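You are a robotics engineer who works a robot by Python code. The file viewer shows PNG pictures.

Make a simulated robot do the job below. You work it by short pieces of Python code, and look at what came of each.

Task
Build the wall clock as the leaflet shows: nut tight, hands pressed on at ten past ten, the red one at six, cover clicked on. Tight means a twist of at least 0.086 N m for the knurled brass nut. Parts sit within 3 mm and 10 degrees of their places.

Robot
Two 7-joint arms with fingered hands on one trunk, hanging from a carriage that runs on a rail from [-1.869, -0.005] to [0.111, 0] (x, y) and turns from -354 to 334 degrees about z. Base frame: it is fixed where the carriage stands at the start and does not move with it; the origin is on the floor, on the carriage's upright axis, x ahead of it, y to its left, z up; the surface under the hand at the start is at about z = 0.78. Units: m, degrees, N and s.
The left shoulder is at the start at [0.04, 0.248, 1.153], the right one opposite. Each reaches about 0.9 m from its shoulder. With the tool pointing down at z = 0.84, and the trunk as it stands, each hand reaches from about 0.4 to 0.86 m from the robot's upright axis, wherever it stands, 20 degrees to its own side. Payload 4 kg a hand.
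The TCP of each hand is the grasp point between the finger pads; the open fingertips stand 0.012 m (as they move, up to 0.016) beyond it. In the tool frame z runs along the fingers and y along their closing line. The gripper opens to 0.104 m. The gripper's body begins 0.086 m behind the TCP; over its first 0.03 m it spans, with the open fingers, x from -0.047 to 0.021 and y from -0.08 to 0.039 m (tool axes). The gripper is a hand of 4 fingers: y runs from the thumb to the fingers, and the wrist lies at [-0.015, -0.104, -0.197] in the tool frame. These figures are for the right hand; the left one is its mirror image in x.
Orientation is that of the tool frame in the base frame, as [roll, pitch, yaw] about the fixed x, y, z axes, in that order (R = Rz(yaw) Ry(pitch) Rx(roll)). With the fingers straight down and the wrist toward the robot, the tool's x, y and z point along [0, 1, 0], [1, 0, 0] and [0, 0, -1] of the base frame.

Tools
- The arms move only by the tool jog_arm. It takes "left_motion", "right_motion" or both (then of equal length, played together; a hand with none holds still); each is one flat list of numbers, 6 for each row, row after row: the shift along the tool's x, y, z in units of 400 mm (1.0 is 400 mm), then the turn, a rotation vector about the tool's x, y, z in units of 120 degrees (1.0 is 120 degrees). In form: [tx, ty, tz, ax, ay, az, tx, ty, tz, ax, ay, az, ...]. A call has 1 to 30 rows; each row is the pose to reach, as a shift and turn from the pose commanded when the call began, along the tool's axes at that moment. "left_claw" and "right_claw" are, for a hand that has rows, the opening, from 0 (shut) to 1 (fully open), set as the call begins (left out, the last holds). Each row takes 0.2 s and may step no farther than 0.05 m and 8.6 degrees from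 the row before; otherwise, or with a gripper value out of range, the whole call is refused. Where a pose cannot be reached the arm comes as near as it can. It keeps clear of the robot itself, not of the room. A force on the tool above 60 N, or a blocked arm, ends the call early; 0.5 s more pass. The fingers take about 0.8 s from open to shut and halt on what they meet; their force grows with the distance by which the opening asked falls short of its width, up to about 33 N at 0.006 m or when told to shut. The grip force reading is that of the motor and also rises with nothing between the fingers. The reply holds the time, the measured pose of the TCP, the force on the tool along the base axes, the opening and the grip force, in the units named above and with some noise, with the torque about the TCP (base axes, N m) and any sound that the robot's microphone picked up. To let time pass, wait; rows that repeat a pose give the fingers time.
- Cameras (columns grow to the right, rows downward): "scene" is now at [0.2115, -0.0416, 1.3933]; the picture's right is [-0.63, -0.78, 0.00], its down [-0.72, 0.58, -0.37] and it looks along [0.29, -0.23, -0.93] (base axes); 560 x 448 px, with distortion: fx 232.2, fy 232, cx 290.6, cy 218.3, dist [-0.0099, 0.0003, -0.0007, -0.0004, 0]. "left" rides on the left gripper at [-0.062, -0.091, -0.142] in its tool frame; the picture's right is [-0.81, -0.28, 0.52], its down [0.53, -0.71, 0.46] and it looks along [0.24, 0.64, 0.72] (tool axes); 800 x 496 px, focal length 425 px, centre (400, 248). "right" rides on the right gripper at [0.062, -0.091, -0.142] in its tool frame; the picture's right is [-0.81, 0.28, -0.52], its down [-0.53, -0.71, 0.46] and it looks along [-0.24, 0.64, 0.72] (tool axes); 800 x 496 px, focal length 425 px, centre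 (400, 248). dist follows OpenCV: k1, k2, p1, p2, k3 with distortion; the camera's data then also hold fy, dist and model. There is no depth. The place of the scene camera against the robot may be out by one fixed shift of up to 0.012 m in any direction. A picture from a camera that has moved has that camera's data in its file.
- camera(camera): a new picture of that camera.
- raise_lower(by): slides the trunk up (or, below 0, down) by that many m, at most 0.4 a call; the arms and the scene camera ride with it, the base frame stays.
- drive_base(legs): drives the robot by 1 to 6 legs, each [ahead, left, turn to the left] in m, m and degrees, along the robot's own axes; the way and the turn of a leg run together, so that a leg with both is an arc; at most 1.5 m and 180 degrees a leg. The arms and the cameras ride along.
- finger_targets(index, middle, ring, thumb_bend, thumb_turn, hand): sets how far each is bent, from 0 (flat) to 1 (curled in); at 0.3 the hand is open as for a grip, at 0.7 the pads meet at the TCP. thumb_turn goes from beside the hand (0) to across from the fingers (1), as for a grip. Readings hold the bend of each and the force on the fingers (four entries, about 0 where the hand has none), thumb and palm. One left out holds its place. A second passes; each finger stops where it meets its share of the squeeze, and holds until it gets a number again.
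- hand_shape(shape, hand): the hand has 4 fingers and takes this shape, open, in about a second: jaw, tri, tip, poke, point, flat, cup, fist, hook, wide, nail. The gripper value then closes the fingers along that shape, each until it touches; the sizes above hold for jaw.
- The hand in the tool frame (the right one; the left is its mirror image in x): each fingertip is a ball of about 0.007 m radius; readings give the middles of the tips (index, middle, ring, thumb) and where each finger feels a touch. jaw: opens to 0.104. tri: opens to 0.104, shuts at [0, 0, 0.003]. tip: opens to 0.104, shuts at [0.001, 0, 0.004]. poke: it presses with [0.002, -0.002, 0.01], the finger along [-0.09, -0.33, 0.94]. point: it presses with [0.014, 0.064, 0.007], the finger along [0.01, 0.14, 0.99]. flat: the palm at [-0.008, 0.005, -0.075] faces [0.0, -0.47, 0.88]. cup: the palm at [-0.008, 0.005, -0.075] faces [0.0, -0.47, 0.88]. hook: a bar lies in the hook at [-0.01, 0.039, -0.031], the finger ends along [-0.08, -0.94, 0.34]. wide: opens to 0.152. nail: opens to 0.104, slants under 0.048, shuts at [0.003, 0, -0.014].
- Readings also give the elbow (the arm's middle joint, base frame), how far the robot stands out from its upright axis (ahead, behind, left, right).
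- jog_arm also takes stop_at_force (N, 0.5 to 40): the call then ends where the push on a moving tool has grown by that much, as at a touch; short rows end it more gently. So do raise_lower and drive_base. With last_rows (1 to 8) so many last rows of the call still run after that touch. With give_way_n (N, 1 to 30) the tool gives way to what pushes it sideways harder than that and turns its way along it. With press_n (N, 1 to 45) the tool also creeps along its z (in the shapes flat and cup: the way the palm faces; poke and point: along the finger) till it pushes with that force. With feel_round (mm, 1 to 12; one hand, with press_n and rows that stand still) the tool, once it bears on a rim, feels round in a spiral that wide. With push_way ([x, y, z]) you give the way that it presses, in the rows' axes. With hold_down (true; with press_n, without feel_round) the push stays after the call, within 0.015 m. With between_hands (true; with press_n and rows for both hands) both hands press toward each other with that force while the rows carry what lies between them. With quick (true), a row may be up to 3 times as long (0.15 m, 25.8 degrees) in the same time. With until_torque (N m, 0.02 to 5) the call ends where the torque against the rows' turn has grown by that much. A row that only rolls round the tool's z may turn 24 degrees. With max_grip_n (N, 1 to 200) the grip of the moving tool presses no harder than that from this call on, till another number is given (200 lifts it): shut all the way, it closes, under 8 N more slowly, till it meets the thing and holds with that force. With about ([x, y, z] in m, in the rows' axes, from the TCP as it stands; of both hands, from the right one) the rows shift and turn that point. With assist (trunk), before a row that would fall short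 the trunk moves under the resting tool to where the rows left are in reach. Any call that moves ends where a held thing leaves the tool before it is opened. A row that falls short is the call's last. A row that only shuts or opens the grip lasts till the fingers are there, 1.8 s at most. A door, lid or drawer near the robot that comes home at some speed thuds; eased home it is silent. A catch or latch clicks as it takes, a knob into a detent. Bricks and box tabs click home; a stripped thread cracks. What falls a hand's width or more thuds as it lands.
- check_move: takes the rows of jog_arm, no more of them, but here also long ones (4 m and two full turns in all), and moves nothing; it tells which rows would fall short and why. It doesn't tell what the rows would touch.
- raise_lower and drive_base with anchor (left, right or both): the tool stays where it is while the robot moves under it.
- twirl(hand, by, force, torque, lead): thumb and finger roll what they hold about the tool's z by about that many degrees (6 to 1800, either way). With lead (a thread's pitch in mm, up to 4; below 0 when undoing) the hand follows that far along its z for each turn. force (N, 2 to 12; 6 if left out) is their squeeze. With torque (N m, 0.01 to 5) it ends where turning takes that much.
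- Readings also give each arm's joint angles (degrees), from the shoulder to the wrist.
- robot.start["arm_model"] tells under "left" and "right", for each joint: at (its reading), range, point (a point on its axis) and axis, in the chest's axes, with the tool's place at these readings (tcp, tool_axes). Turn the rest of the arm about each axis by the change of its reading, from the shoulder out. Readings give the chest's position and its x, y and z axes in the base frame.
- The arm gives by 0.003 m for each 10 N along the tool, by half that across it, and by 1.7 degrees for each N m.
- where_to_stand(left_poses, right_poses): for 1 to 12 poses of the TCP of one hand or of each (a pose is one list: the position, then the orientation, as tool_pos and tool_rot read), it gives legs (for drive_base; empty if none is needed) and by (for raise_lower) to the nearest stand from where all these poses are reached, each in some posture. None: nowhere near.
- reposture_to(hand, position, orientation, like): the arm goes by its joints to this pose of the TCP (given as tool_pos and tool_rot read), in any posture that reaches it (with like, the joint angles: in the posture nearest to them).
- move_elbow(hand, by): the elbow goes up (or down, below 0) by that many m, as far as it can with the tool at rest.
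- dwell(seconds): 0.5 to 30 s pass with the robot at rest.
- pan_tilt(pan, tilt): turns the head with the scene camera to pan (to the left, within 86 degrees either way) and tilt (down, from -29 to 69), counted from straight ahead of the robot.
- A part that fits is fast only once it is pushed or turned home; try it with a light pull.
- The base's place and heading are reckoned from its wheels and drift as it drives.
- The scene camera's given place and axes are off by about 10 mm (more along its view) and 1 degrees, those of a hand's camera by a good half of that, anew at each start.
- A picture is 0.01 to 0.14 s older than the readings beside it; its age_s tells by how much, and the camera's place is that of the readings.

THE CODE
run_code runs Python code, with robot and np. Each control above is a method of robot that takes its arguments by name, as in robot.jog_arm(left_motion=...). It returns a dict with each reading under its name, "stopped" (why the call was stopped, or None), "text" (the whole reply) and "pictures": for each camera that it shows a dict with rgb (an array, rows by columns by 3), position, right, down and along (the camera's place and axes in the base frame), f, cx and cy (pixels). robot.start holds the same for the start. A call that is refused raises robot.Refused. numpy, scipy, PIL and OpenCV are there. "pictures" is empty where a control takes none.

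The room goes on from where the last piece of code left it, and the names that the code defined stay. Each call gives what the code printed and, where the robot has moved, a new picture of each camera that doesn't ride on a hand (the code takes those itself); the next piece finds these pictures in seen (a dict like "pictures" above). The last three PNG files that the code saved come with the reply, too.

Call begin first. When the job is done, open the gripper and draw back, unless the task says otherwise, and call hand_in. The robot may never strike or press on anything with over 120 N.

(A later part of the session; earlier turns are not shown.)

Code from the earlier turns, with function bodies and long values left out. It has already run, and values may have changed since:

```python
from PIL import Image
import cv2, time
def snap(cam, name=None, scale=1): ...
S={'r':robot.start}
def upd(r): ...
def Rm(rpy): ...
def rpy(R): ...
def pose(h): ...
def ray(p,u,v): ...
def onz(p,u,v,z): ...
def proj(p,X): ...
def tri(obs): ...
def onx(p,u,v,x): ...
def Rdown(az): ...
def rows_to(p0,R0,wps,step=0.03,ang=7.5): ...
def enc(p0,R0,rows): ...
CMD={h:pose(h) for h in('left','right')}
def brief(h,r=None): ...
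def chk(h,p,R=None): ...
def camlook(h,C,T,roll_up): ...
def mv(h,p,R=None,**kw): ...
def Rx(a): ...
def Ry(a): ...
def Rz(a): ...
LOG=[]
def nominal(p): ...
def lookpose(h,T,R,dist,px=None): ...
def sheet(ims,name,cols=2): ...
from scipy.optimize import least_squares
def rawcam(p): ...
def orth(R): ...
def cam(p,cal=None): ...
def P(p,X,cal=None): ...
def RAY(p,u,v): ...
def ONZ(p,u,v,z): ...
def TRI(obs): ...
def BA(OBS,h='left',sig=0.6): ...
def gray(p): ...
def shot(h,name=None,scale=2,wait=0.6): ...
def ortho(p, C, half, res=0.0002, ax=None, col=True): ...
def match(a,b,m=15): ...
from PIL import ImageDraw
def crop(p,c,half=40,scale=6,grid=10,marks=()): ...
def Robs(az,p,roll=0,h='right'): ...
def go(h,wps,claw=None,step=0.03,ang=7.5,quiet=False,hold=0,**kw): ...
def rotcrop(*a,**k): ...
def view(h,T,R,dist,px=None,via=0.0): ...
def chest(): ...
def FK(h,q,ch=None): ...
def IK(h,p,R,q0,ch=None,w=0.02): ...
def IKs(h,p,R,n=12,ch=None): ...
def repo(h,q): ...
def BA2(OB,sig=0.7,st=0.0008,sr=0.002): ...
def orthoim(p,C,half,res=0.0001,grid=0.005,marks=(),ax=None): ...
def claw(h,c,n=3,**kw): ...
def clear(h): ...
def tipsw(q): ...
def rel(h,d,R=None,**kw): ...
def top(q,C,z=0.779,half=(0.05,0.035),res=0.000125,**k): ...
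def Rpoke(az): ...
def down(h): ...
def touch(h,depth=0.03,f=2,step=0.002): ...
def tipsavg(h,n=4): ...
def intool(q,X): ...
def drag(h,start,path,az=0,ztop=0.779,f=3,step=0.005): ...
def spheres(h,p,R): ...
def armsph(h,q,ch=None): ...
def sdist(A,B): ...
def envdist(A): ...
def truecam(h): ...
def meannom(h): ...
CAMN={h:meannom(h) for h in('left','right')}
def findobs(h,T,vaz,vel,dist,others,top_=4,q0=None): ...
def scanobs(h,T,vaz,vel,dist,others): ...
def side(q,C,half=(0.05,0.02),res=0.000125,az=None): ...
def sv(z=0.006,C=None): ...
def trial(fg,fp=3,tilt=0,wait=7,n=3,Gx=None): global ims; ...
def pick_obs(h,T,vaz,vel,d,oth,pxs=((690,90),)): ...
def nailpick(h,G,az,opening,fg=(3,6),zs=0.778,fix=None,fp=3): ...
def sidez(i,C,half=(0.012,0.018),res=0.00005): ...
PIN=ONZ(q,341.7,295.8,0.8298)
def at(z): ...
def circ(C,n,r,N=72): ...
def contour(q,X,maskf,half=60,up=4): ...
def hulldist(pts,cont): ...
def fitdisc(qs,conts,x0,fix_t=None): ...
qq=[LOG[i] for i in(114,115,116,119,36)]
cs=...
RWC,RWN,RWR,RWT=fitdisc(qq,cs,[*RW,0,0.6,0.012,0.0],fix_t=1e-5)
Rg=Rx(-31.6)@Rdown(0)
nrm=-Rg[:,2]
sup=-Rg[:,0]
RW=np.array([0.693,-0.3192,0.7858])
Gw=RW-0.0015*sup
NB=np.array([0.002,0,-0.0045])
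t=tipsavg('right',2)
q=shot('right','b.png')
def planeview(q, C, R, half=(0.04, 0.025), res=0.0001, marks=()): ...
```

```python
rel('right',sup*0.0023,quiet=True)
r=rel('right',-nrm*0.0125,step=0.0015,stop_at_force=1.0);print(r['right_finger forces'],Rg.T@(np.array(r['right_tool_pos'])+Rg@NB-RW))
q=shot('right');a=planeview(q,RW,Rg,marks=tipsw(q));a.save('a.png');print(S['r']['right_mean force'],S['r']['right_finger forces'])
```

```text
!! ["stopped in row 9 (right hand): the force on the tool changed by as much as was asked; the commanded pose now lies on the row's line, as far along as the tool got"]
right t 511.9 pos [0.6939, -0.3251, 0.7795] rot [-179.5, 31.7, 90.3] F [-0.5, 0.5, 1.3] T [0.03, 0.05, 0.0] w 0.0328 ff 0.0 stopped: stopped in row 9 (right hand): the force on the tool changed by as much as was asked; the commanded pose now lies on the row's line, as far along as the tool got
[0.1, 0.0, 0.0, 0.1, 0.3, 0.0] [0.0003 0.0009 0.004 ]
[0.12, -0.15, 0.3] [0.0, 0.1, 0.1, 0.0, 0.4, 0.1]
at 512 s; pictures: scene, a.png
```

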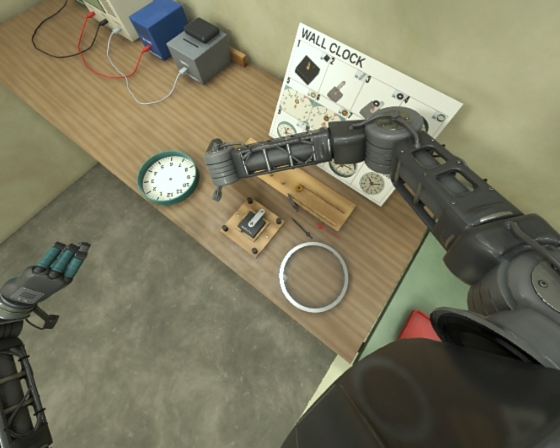

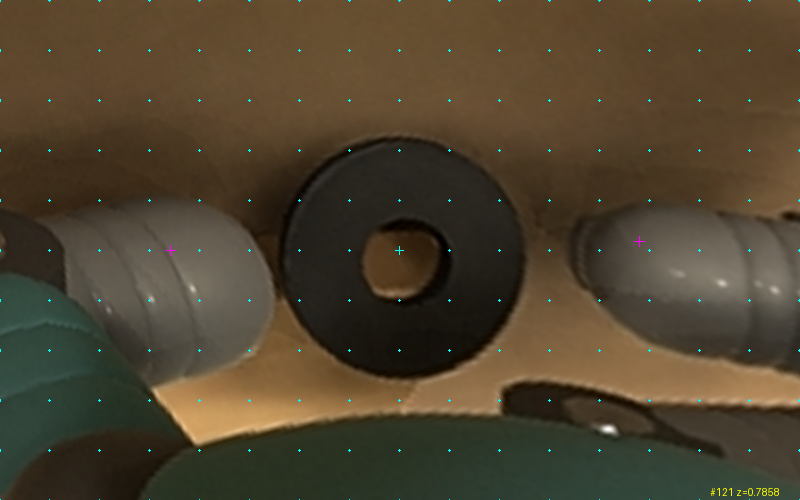

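```python
r=go('right',[CMD['right']],claw=0.0,hold=9,max_grip_n=3);print(r['right_finger forces'],r['right_fingertips'])
q=shot('right',wait=0);a=planeview(q,RW,Rg,marks=tipsw(q))
r=rel('right',nrm*0.010+[0,0.003,0],step=0.003);print(r['right_finger forces'])
q=shot('right');b=planeview(q,q['tp']+q['tR']@[0.002,0,-0.0085],q['tR'],marks=tipsw(q))
sheet([a,b],'a.png')
```

```text
right t 515.4 pos [0.694, -0.3251, 0.7796] rot [-179.5, 31.7, 90.3] F [0.9, 0.9, 0.4] T [0.01, 0.0, -0.01] w 0.0168 ff 2.9 stopped: None
[2.6, 0.0, 0.1, 0.0, 3.7, 0.0] [[0.0034, 0.0149, -0.0125], [-0.0082, -0.0039, -0.0528], [-0.0251, -0.0067, -0.0595], [0.0021, -0.0183, -0.0149]]
right t 516.6 pos [0.6931, -0.3167, 0.7887] rot [-179.5, 31.7, 90.3] F [-0.9, -0.4, -0.2] T [-0.02, 0.02, 0.0] w 0.0168 ff 2.8 stopped: None
[2.1, 0.0, 0.1, 0.0, 3.6, 0.1]
at 517 s; pictures: scene, a.png
```

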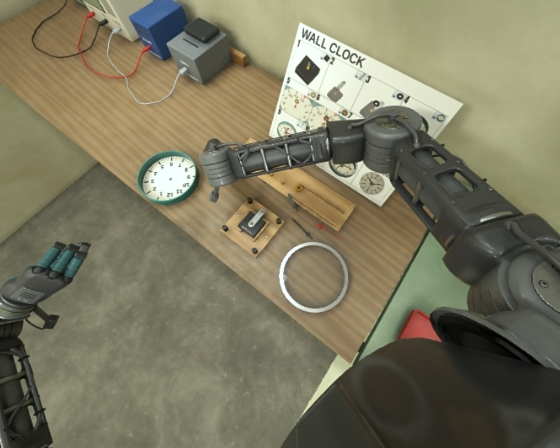

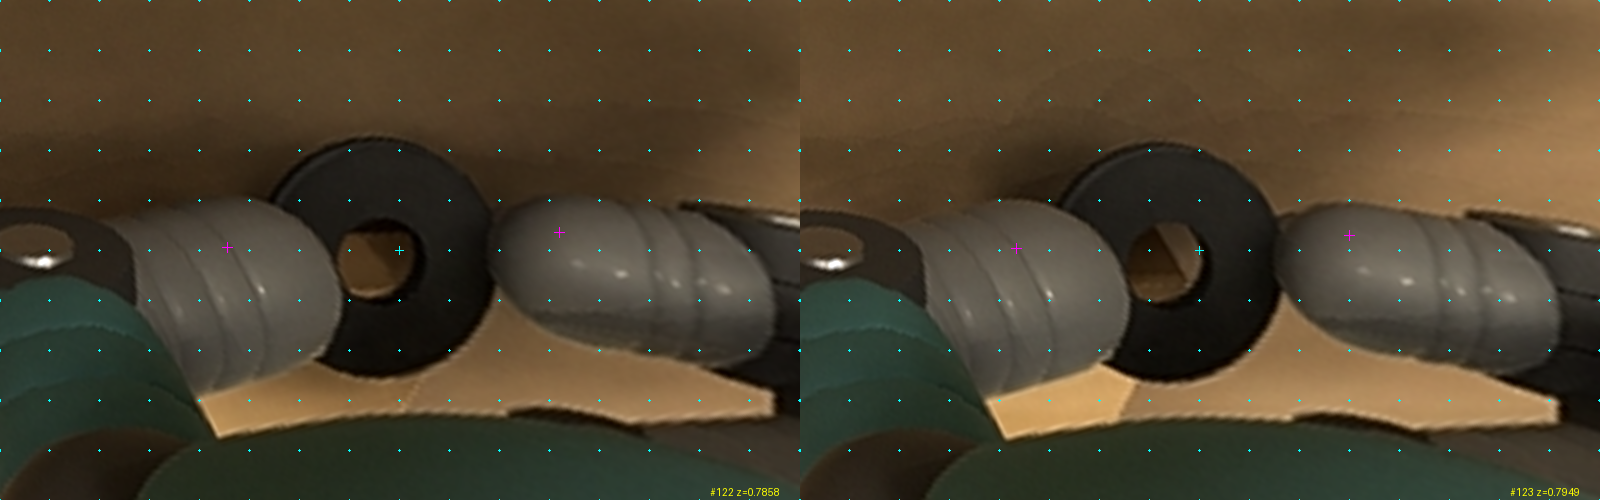

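```python
HOLE=np.array([0.0008,-0.0032,-0.0085]);Rp=Rdown(0)
r=go('right',[([0.68,-0.285,0.795],None),([0.625,-0.22,0.795],Rp)],step=0.02,ang=6)
q=shot('right',wait=0);a=planeview(q,q['tp']+q['tR']@HOLE,q['tR'])
if not r['stopped']:
    hov=at(0.8365)
    r=go('right',[([0.615,-0.21,hov[2]+0.002],None),(hov+[0.001,0.001,0],None)],step=0.025)
q=shot('right');b=planeview(q,q['tp']+q['tR']@HOLE,q['tR'])
print(q['tp']+q['tR']@HOLE-PIN)
sheet([a,b,crop(q,PIN,(50,31),8,marks=[PIN])],'a.png')
```

```text
right t 519.2 pos [0.6235, -0.2211, 0.7961] rot [180.0, -0.2, 90.2] F [0.3, 0.5, -0.8] T [-0.01, 0.02, 0.01] w 0.0173 ff 3.6 stopped: None
right t 521.1 pos [0.5042, -0.1927, 0.8295] rot [179.9, -0.1, 90.2] F [0.1, 0.2, 0.4] T [0.01, -0.01, 0.01] w 0.0173 ff 2.9 stopped: None
[0.0002 0.0026 0.0083]
at 522 s; pictures: scene, a.png
```

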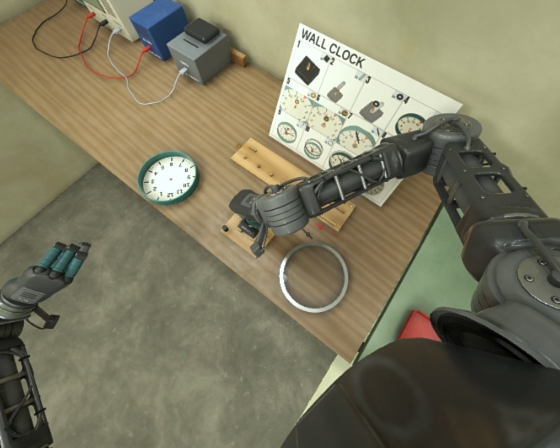

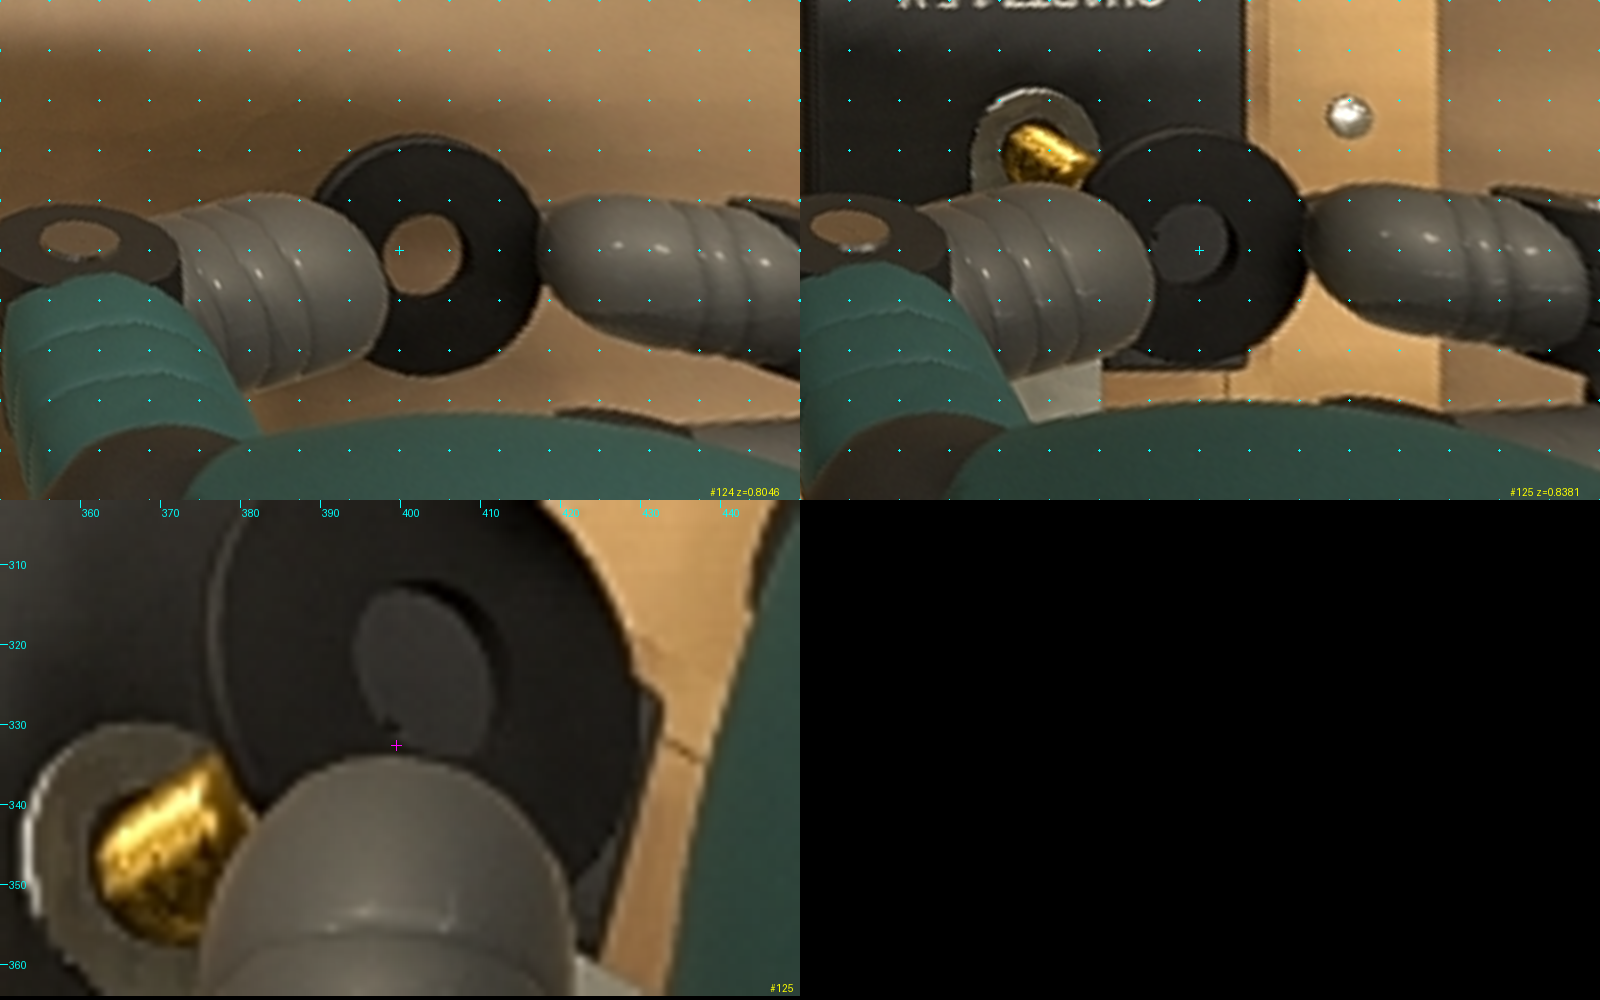

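```python
def camtool(q):
    c,Rc=rawcam(q);c0,R0=CAMN[q['h']];R=orth(Rc)@R0.T;return c-R@c0,R
_shot=shot
def shot(h,name=None,scale=2,wait=0.6):
    q=_shot(h,name,scale,wait);q['tp0'],q['tR0']=q['tp'],q['tR'];q['tp'],q['tR']=camtool(q);return q
hole=ONZ(q,403.8,323.6,0.8381);pin=ONZ(q,398.5,330.5,0.8298);base=ONZ(q,372,347.5,0.8055)
print(hole,pin,base)
d=(pin+base)/2-hole;d[2]=0;print(d)
r=rel('right',d,quiet=True)
r=rel('right',[0,0,-0.015],step=0.004,stop_at_force=1.5)
q=shot('right');crop(q,(395,325),(50,40),8,marks=[PIN]).save('a.png')
```

```text
[ 0.5005 -0.1918  0.8381] [ 0.5018 -0.194   0.8298] [ 0.5024 -0.1946  0.8055]
[ 0.0016 -0.0025  0.    ]
right t 523.5 pos [0.5054, -0.1968, 0.8133] rot [179.9, -0.2, 90.4] F [0.4, -0.3, 0.1] T [0.0, 0.0, 0.02] w 0.0173 ff 3.3 stopped: None
at 524 s; pictures: scene, a.png
```

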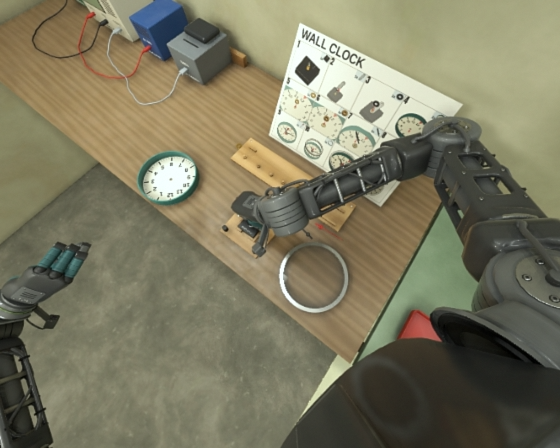

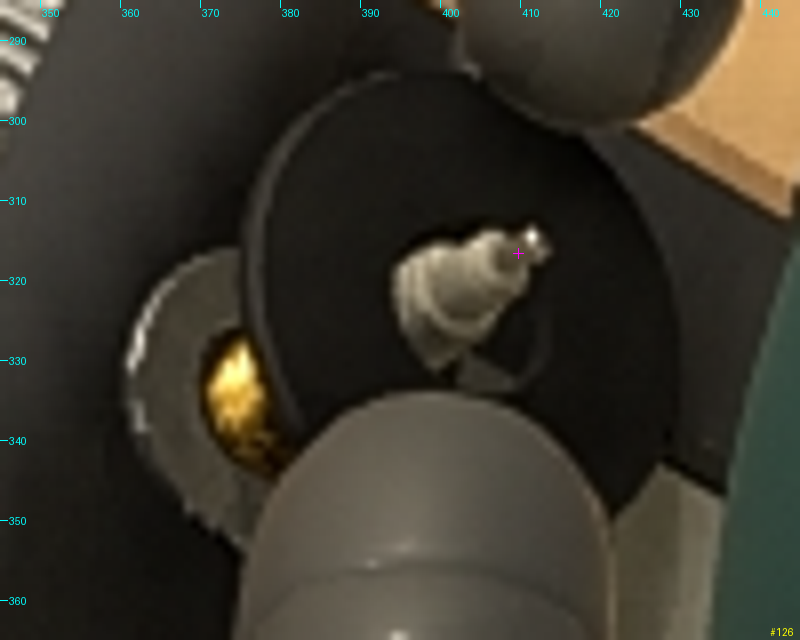

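```python
hole=ONZ(q,404,323.8,q['tp'][2]+0.0085);pin=ONZ(q,411.7,314.8,0.8298);arb=ONZ(q,401.3,320.7,0.8225);print(hole,pin,arb)
d=(pin+arb)/2-hole;d[2]=0;print(d)
r=rel('right',d*0.8,quiet=True)
r=rel('right',[0,0,-0.0135],step=0.002,stop_at_force=2)
q=shot('right');a=crop(q,(395,325),(50,40),8);a.save('a.png');print(S['r']['right_mean force'],S['r']['right_finger forces'])
```

```text
[ 0.5022 -0.1966  0.8222] [ 0.5023 -0.1952  0.8298] [ 0.5025 -0.195   0.8225]
[0.0003 0.0015 0.    ]
  !! ["stopped in row 3 (right hand): the force on the tool changed by as much as was asked; the commanded pose now lies on the row's line, as far along as the tool got"]
right t 525.7 pos [0.5049, -0.1957, 0.812] rot [179.9, -0.2, 90.4] F [0.1, -0.5, 0.4] T [0.0, 0.0, 0.0] w 0.0175 ff 3.0 stopped: stopped in row 3 (right hand): the force on the tool changed by as much as was asked; the commanded pose now lies on the row's line, as far along as the tool got
[-0.6, 0.11, 0.15] [2.2, 0.0, 0.0, 0.0, 5.9, 0.1]
at 526 s; pictures: scene, a.png
```

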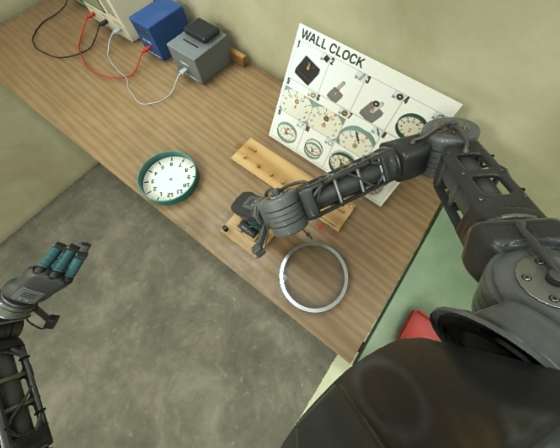

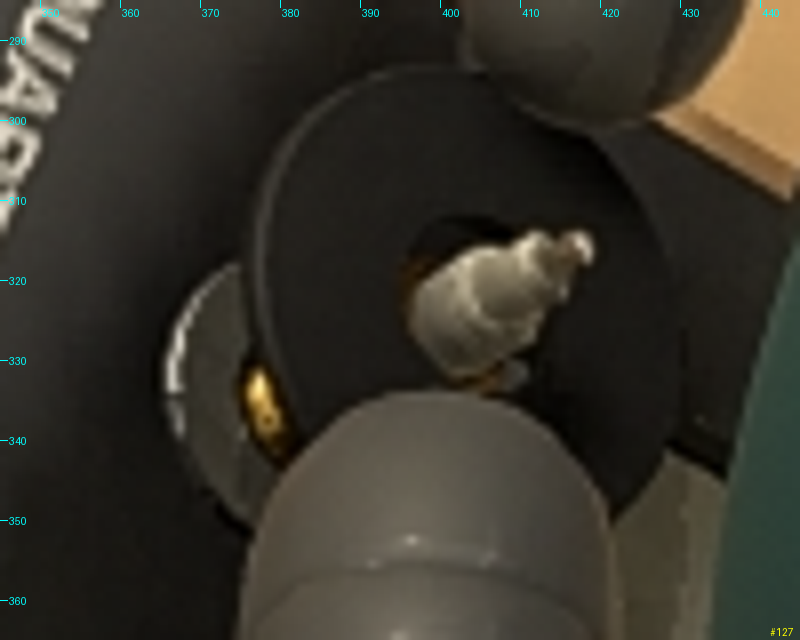

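```python
r=rel('right',[-0.0003,0,-0.010],step=0.0015,stop_at_force=3)
q=shot('right');a=crop(q,(395,325),(50,40),8);a.save('a.png');print(S['r']['right_mean force'],S['r']['right_finger forces'])
```

```text
!! ["stopped in row 7 (right hand): the force on the tool changed by as much as was asked; the commanded pose now lies on the row's line, as far along as the tool got"]
right t 528.3 pos [0.5044, -0.1959, 0.8029] rot [179.9, -0.2, 90.4] F [-0.1, 0.2, -0.1] T [-0.03, 0.0, 0.01] w 0.0175 ff 3.5 stopped: stopped in row 7 (right hand): the force on the tool changed by as much as was asked; the commanded pose now lies on the row's line, as far along as the tool got
[-0.4, -0.2, -0.12] [2.3, 0.0, 0.1, 0.0, 6.6, 0.0]
at 529 s; pictures: scene, a.png
```

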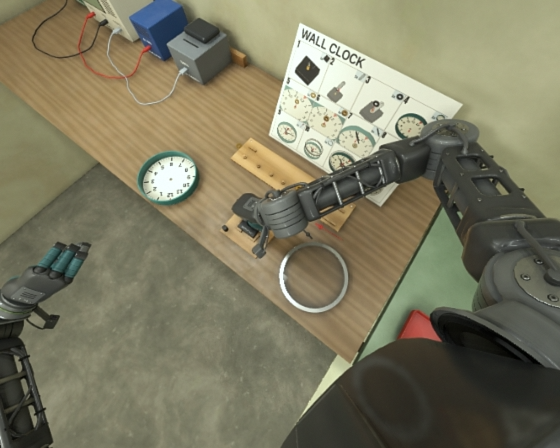

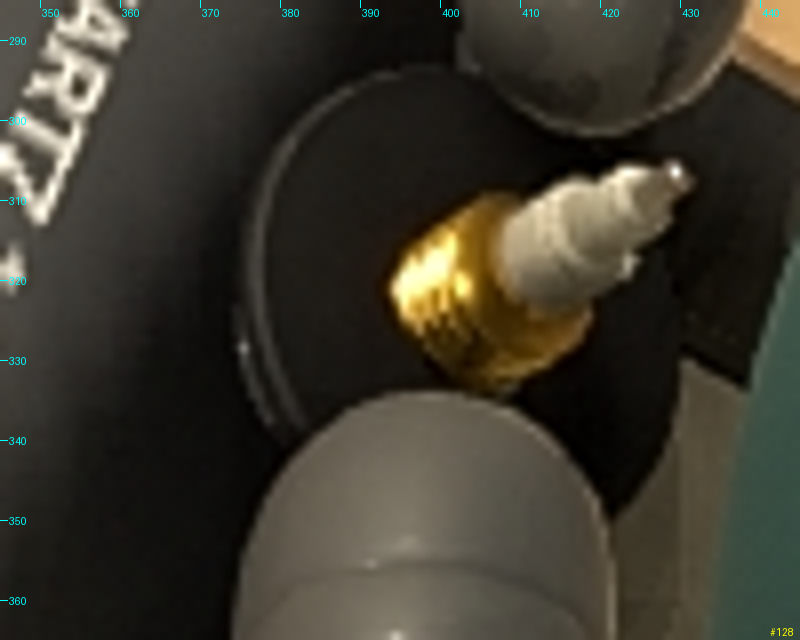

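```python
claw('right',0.32,max_grip_n=10)
rel('right',[0,0,0.035],step=0.007,quiet=True)
mv('right',[0.53,-0.26,0.86],Rdown(0),step=0.02,quiet=True)
q=shot('right');a=crop(q,[0.501,-0.2,0.81],(60,45),6)
oth=[np.r_[spheres('right',*pose('right')),armsph('right',S['r']['right_joint angles'])]]
op=pick_obs('left',[0.5012,-0.1945,0.812],-95,8,0.2,oth)
print(S['r']['left_joint angles'],pose('left')[0])
a.save('a.png')
```

```text
env 0.083 oth 0.074 [ 0.582 -0.144  0.921] [106. -56.  26.] cam [0.518 0.003 0.84 ] [ 22.  38. -48. 111. -30.  18.  17.] 0.0
[27.9, 40.1, -21.7, 77.4, -35.1, 75.8, 36.8] [0.7095 0.0623 0.9389]
at 534 s; pictures: scene, a.png
```

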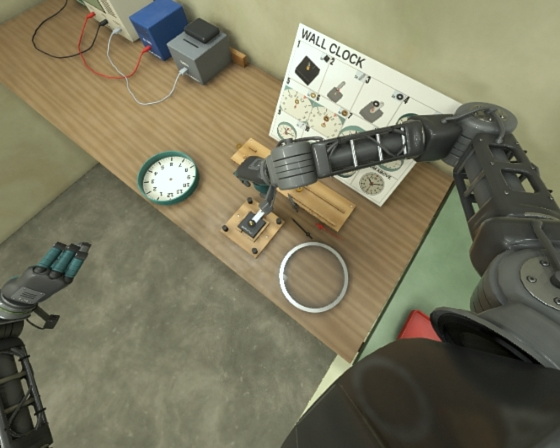

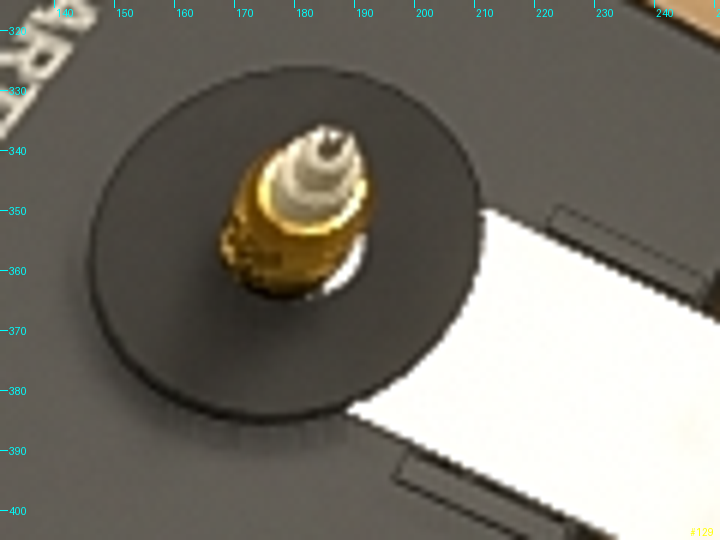

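```python
mv('right',[0.55,-0.32,0.93],Rdown(0),quiet=True)
go('left',[(op[0]+[0.03,0.1,0.02],op[1]),(op[0],None)]);clear('left')
ql=shot('left','b.png')
sidez(ql,[0.5012,-0.1945,0.812],(0.075,0.03),0.0001).save('a.png')
```

```text
left t 537.2 pos [0.5836, -0.1443, 0.9192] rot [106.3, -55.5, 25.7] F [0.1, -0.3, -0.3] T [0.02, 0.01, 0.01] w 0.0089 ff 0.1 stopped: None
left q [13.9, 30.2, -37.1, 110.6, -54.1, 24.8, 35.0] elbow [0.321 0.354 0.862] leaflet dist 0.557 min z 0.862
at 538 s; pictures: scene, b.png, a.png
```

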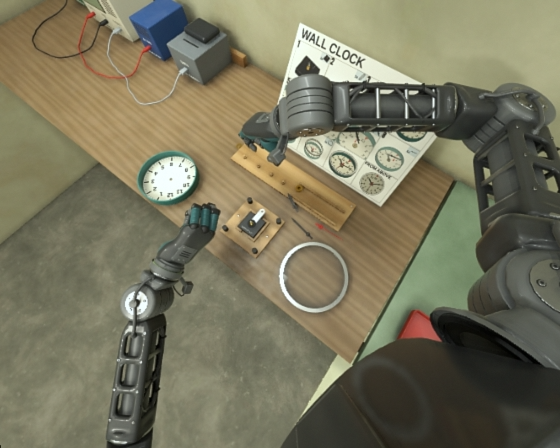

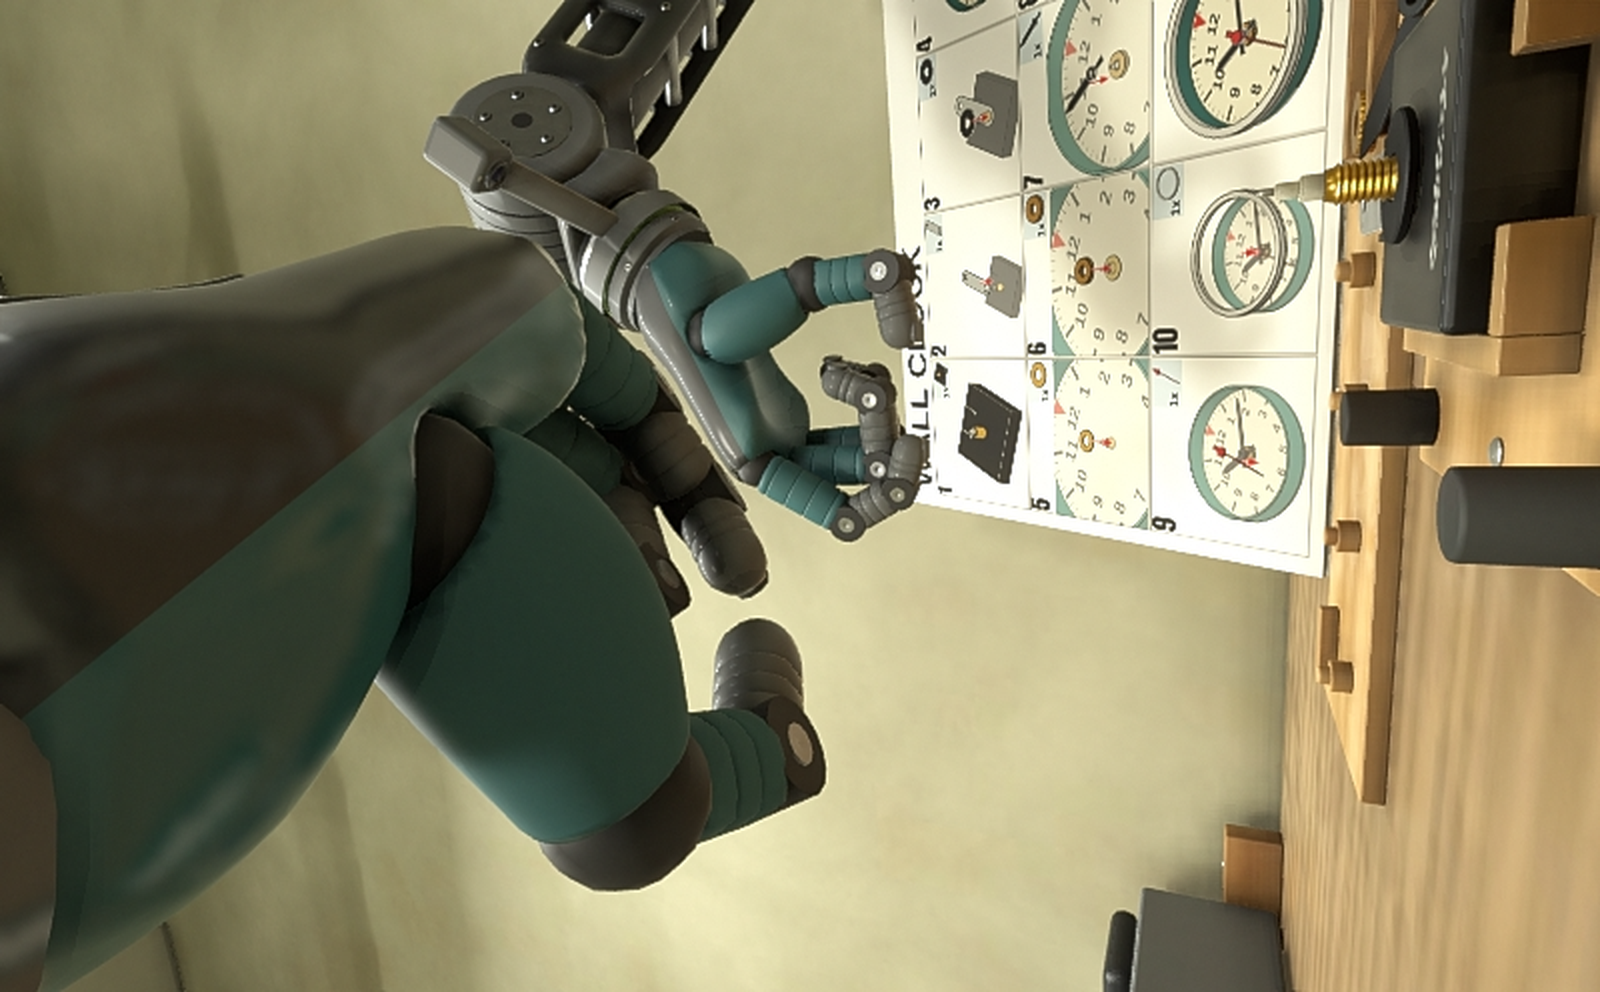

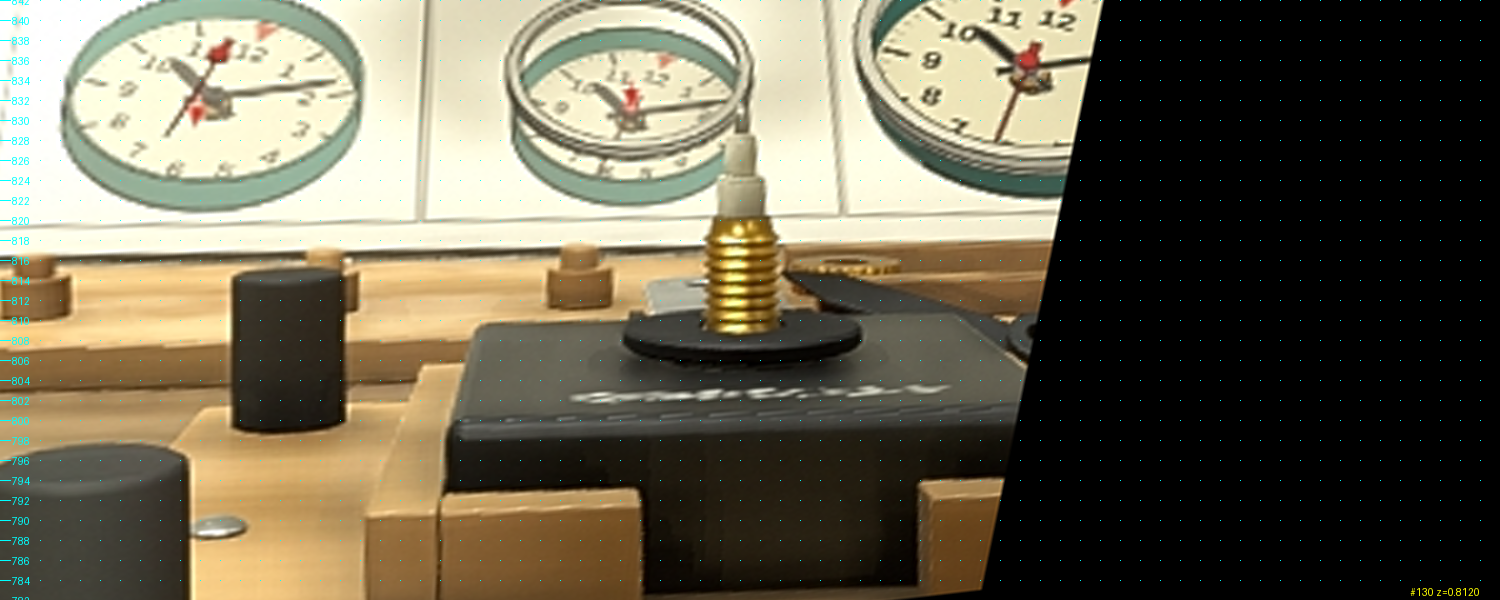

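```python
go('left',[(CMD['left'][0]+[0,0.15,0.05],None),([0.55,0.22,1.0],Rdown(-60))],quiet=True);clear('left')
ims=[]
D0=np.array([0.795,-0.159,0.781])
qa=view('right',D0,Rdown(0),0.30,(250,220));clear('right')
qb=view('right',D0,Rdown(-40),0.30,(230,240));clear('right')
sheet([Image.fromarray(x['rgb']) for x in (qa,qb)],'b.png')
sheet([orthoim(qb,[0.795,-0.159,0.781],0.1,0.00025,grid=0.01),orthoim(qb,[0.795,-0.159,0.810],0.1,0.00025,grid=0.01),orthoim(qa,[0.795,-0.159,0.781],0.1,0.00025,grid=0.01),orthoim(qa,[0.795,-0.159,0.810],0.1,0.00025,grid=0.01)],'a.png')
```

```text
left q [-46.8, 79.8, 60.5, 132.3, -78.7, 68.2, 167.8] elbow [0.26  0.549 1.106] leaflet dist 0.890 min z 1.106
131 [ 0.7221 -0.2453  0.887 ] [71.9, 30.5, -72.9, 85.3, 50.0, -67.3, 41.9] [0.322, -0.4507, 1.0558]
right q [71.9, 30.5, -72.9, 85.3, 50.0, -67.3, 41.9] elbow [ 0.323 -0.453  1.055] leaflet dist 0.179 min z 1.055
132 [ 0.6939 -0.19    0.8992] [74.2, 17.1, -76.0, 85.2, 36.5, -97.1, 87.0] [0.3685, -0.3884, 1.0582]
right q [74.2, 17.1, -76.0, 85.2, 36.5, -97.1, 87.0] elbow [ 0.365 -0.388  1.057] leaflet dist 0.232 min z 1.057
at 547 s; pictures: scene, b.png, a.png
```

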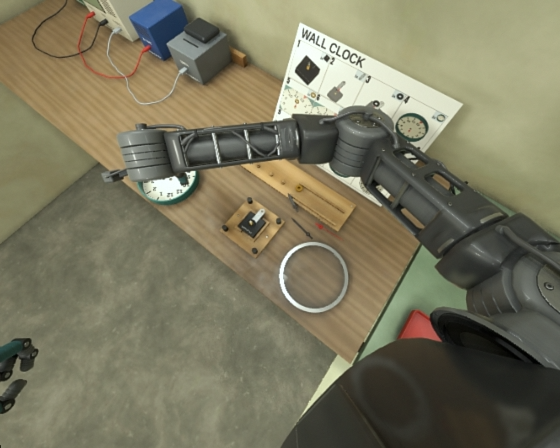

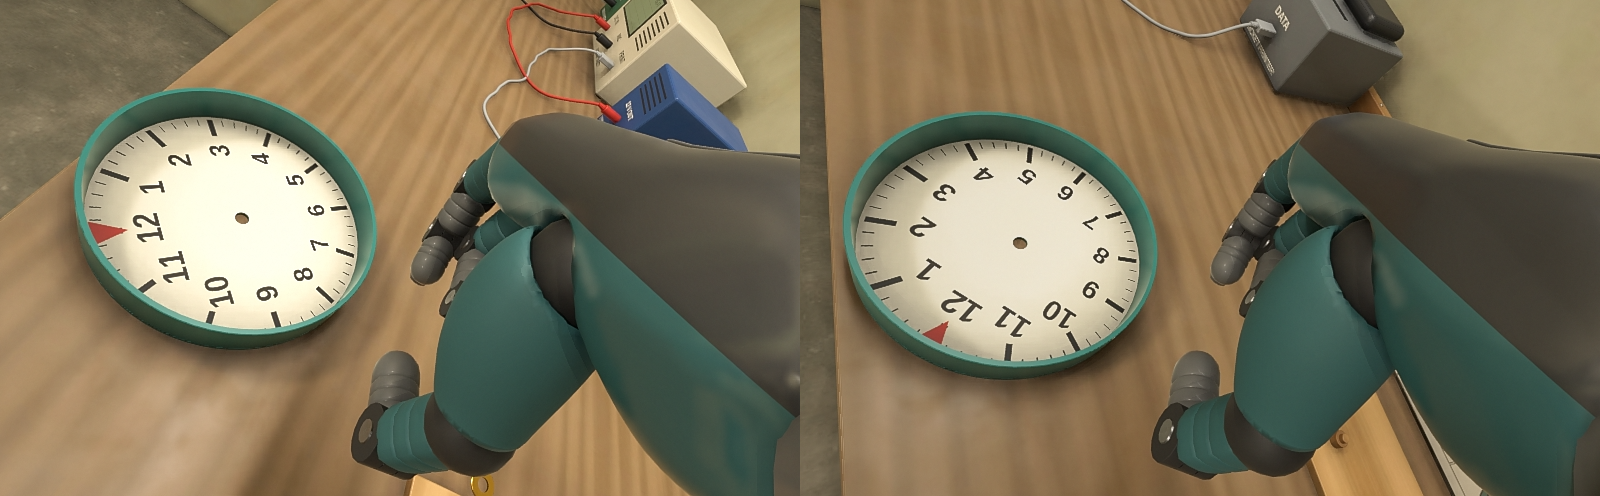

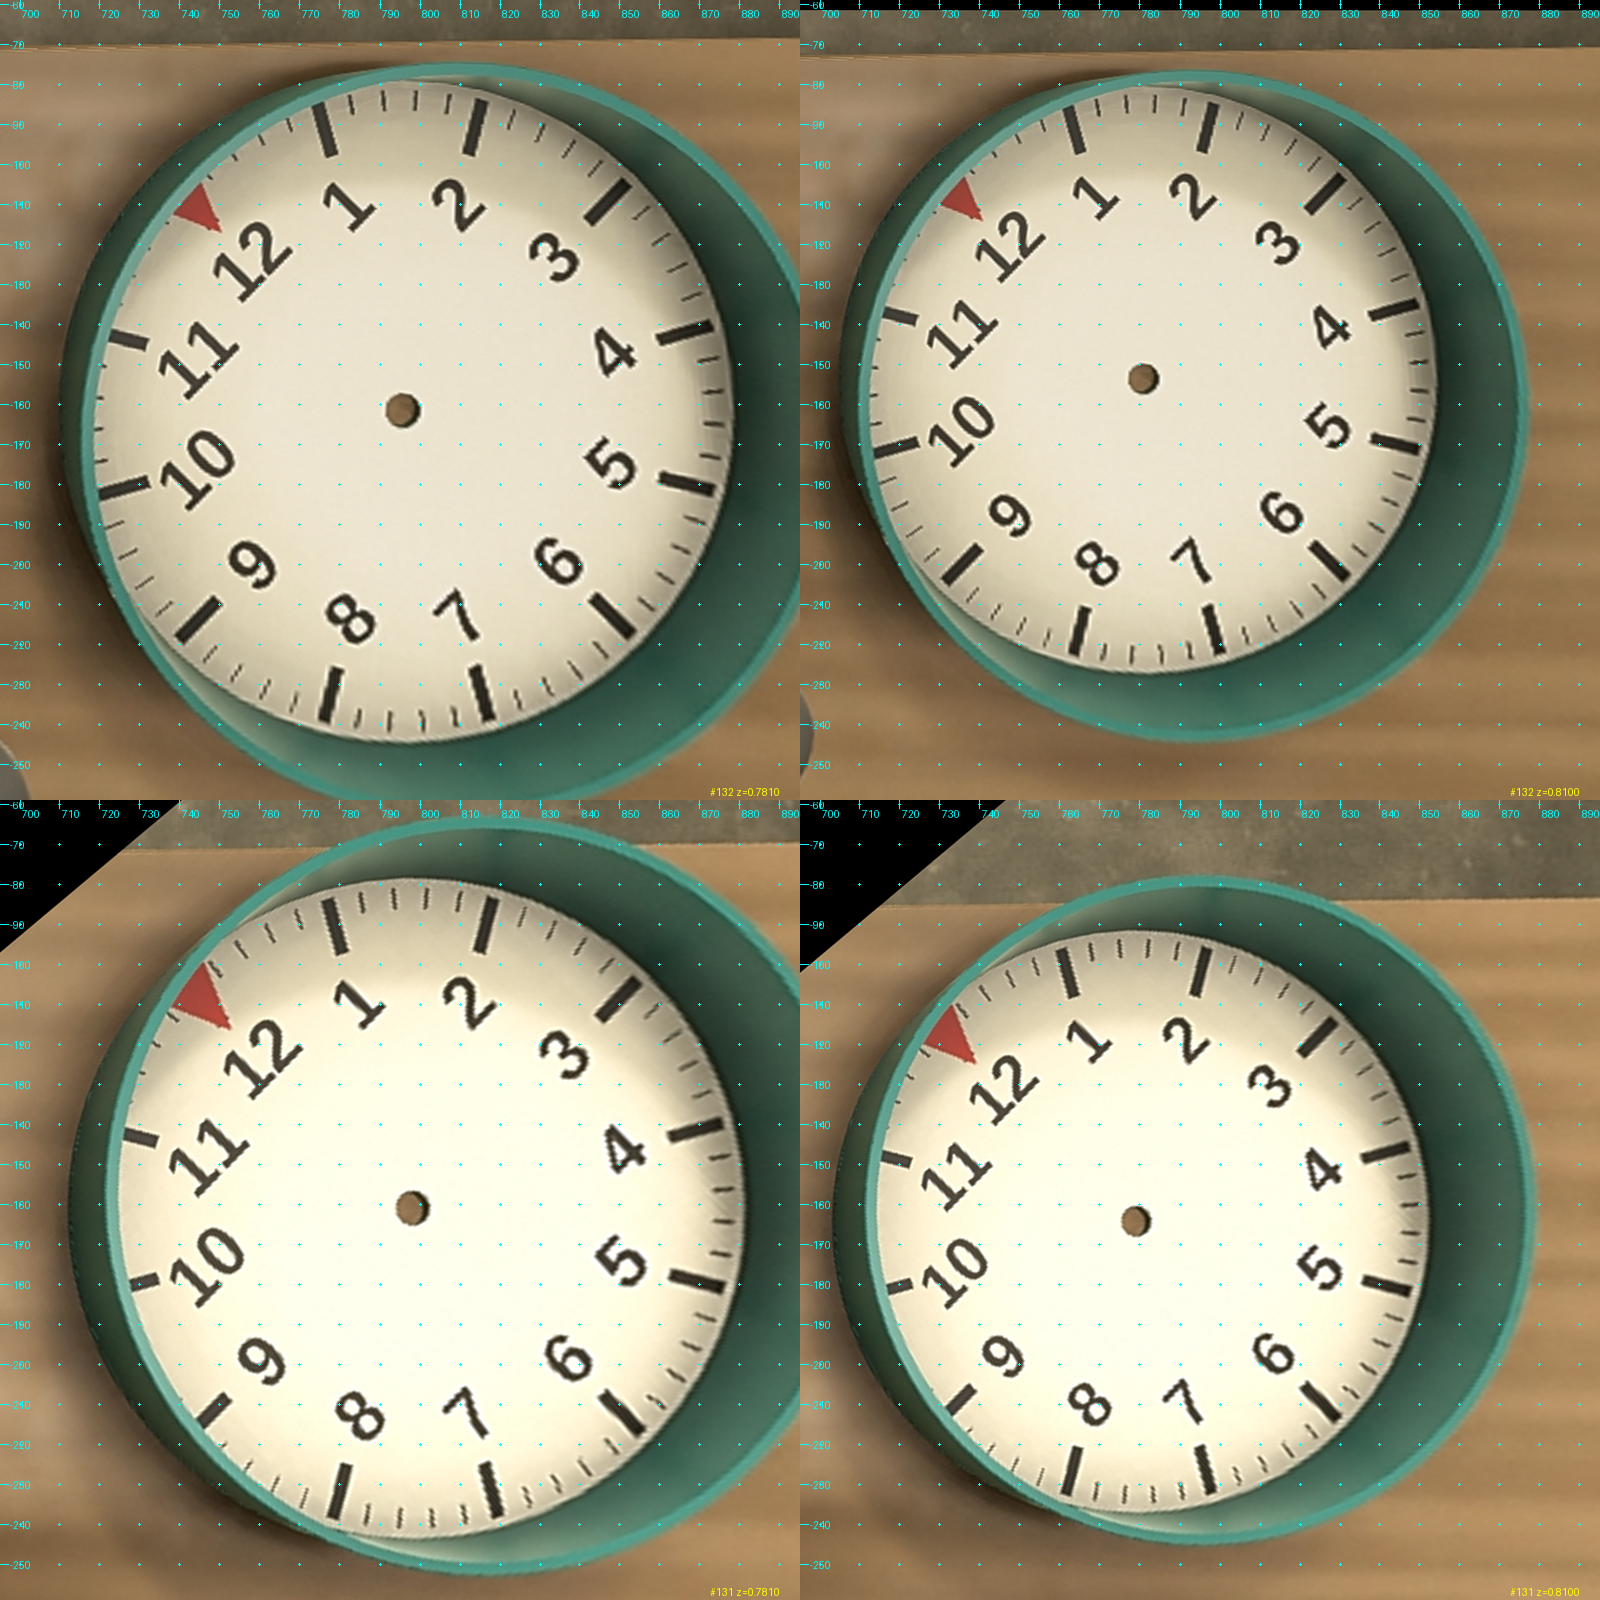

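```python
DC=np.array([0.7965,-0.161,0]);RD=0.0838
def rimpose(C,th,z):
    u=np.array([np.cos(np.radians(th)),np.sin(np.radians(th)),0])
    return np.array([C[0],C[1],z])+RD*u,Rdown(th-180)
upd(robot.hand_shape(shape='tri',hand='right'));claw('right',0.3,max_grip_n=10)
pg,Rg=rimpose(DC,135.5,0.799)
chk('right',pg,Rg)
C1=np.array([0.672,-0.19,0])
path=[rimpose(DC+(C1-DC)*min(1,s*1.3),135.5+134.5*s,0.799) for s in np.linspace(0,1,10)]
q=np.array(S['r']['right_joint angles'])
for p_,R_ in path:
    q,e=IK('right',p_,R_,q,w=0.3);print(p_,q.round(0),round(e,1))
mv('right',pg+[0,0,0.06],Rg,step=0.02);mv('right',pg+[0,0,0.024],Rg,step=0.01)
q=shot('right','b.png');print(q['tips']);top(q,pg,z=0.8055).save('a.png')
```

```text
every row is in reach
right fingertips at the last pose, as now bent (base frame): [[0.759, -0.113, 0.795], [0.746, -0.126, 0.795], [0.714, -0.116, 0.855], [0.72, -0.087, 0.796]]
[ 0.7367 -0.1023  0.799 ] [ 74.  -3. -89.  56.  38. -85.  96.] 0.0
[ 0.7056 -0.1239  0.799 ] [ 72.  10. -88.  76.  36. -81.  88.] 0.0
[ 0.6794 -0.1482  0.799 ] [ 67.  21. -83.  89.  34. -76.  73.] 0.0
[ 0.6588 -0.1741  0.799 ] [ 61.  29. -76.  96.  36. -68.  55.] 0.0
[ 0.6437 -0.1998  0.799 ] [ 57.  36. -70.  99.  44. -61.  33.] 0.0
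[ 0.6342 -0.2241  0.799 ] [ 54.  39. -65.  97.  58. -57.   9.] 0.0
[ 0.6295 -0.2456  0.799 ] [ 54.  41. -62.  92.  74. -57. -17.] 0.0
[ 0.6302 -0.2627  0.799 ] [ 55.  39. -61.  85.  86. -63. -41.] 0.0
[ 0.6504 -0.271   0.799 ] [ 60.  33. -63.  70.  96. -71. -62.] 0.0
[ 0.672  -0.2738  0.799 ] [ 67.  23. -66.  51. 102. -81. -83.] 0.0
right t 551.7 pos [0.7379, -0.1034, 0.8615] rot [179.8, 0.4, 45.3] F [0.1, -0.4, 0.8] T [-0.01, 0.0, -0.02] w 0.0312 ff 0.0 stopped: None
right t 552.9 pos [0.737, -0.1032, 0.8248] rot [179.8, 0.4, 45.3] F [0.0, 0.1, -0.4] T [-0.01, 0.01, -0.01] w 0.0312 ff 0.2 stopped: None
[[0.0095, 0.0232, 0.0041], [-0.0089, 0.023, 0.0048], [-0.0254, -0.0068, -0.0545], [-0.0003, -0.0238, 0.0031]]
at 554 s; pictures: scene, b.png, a.png
```

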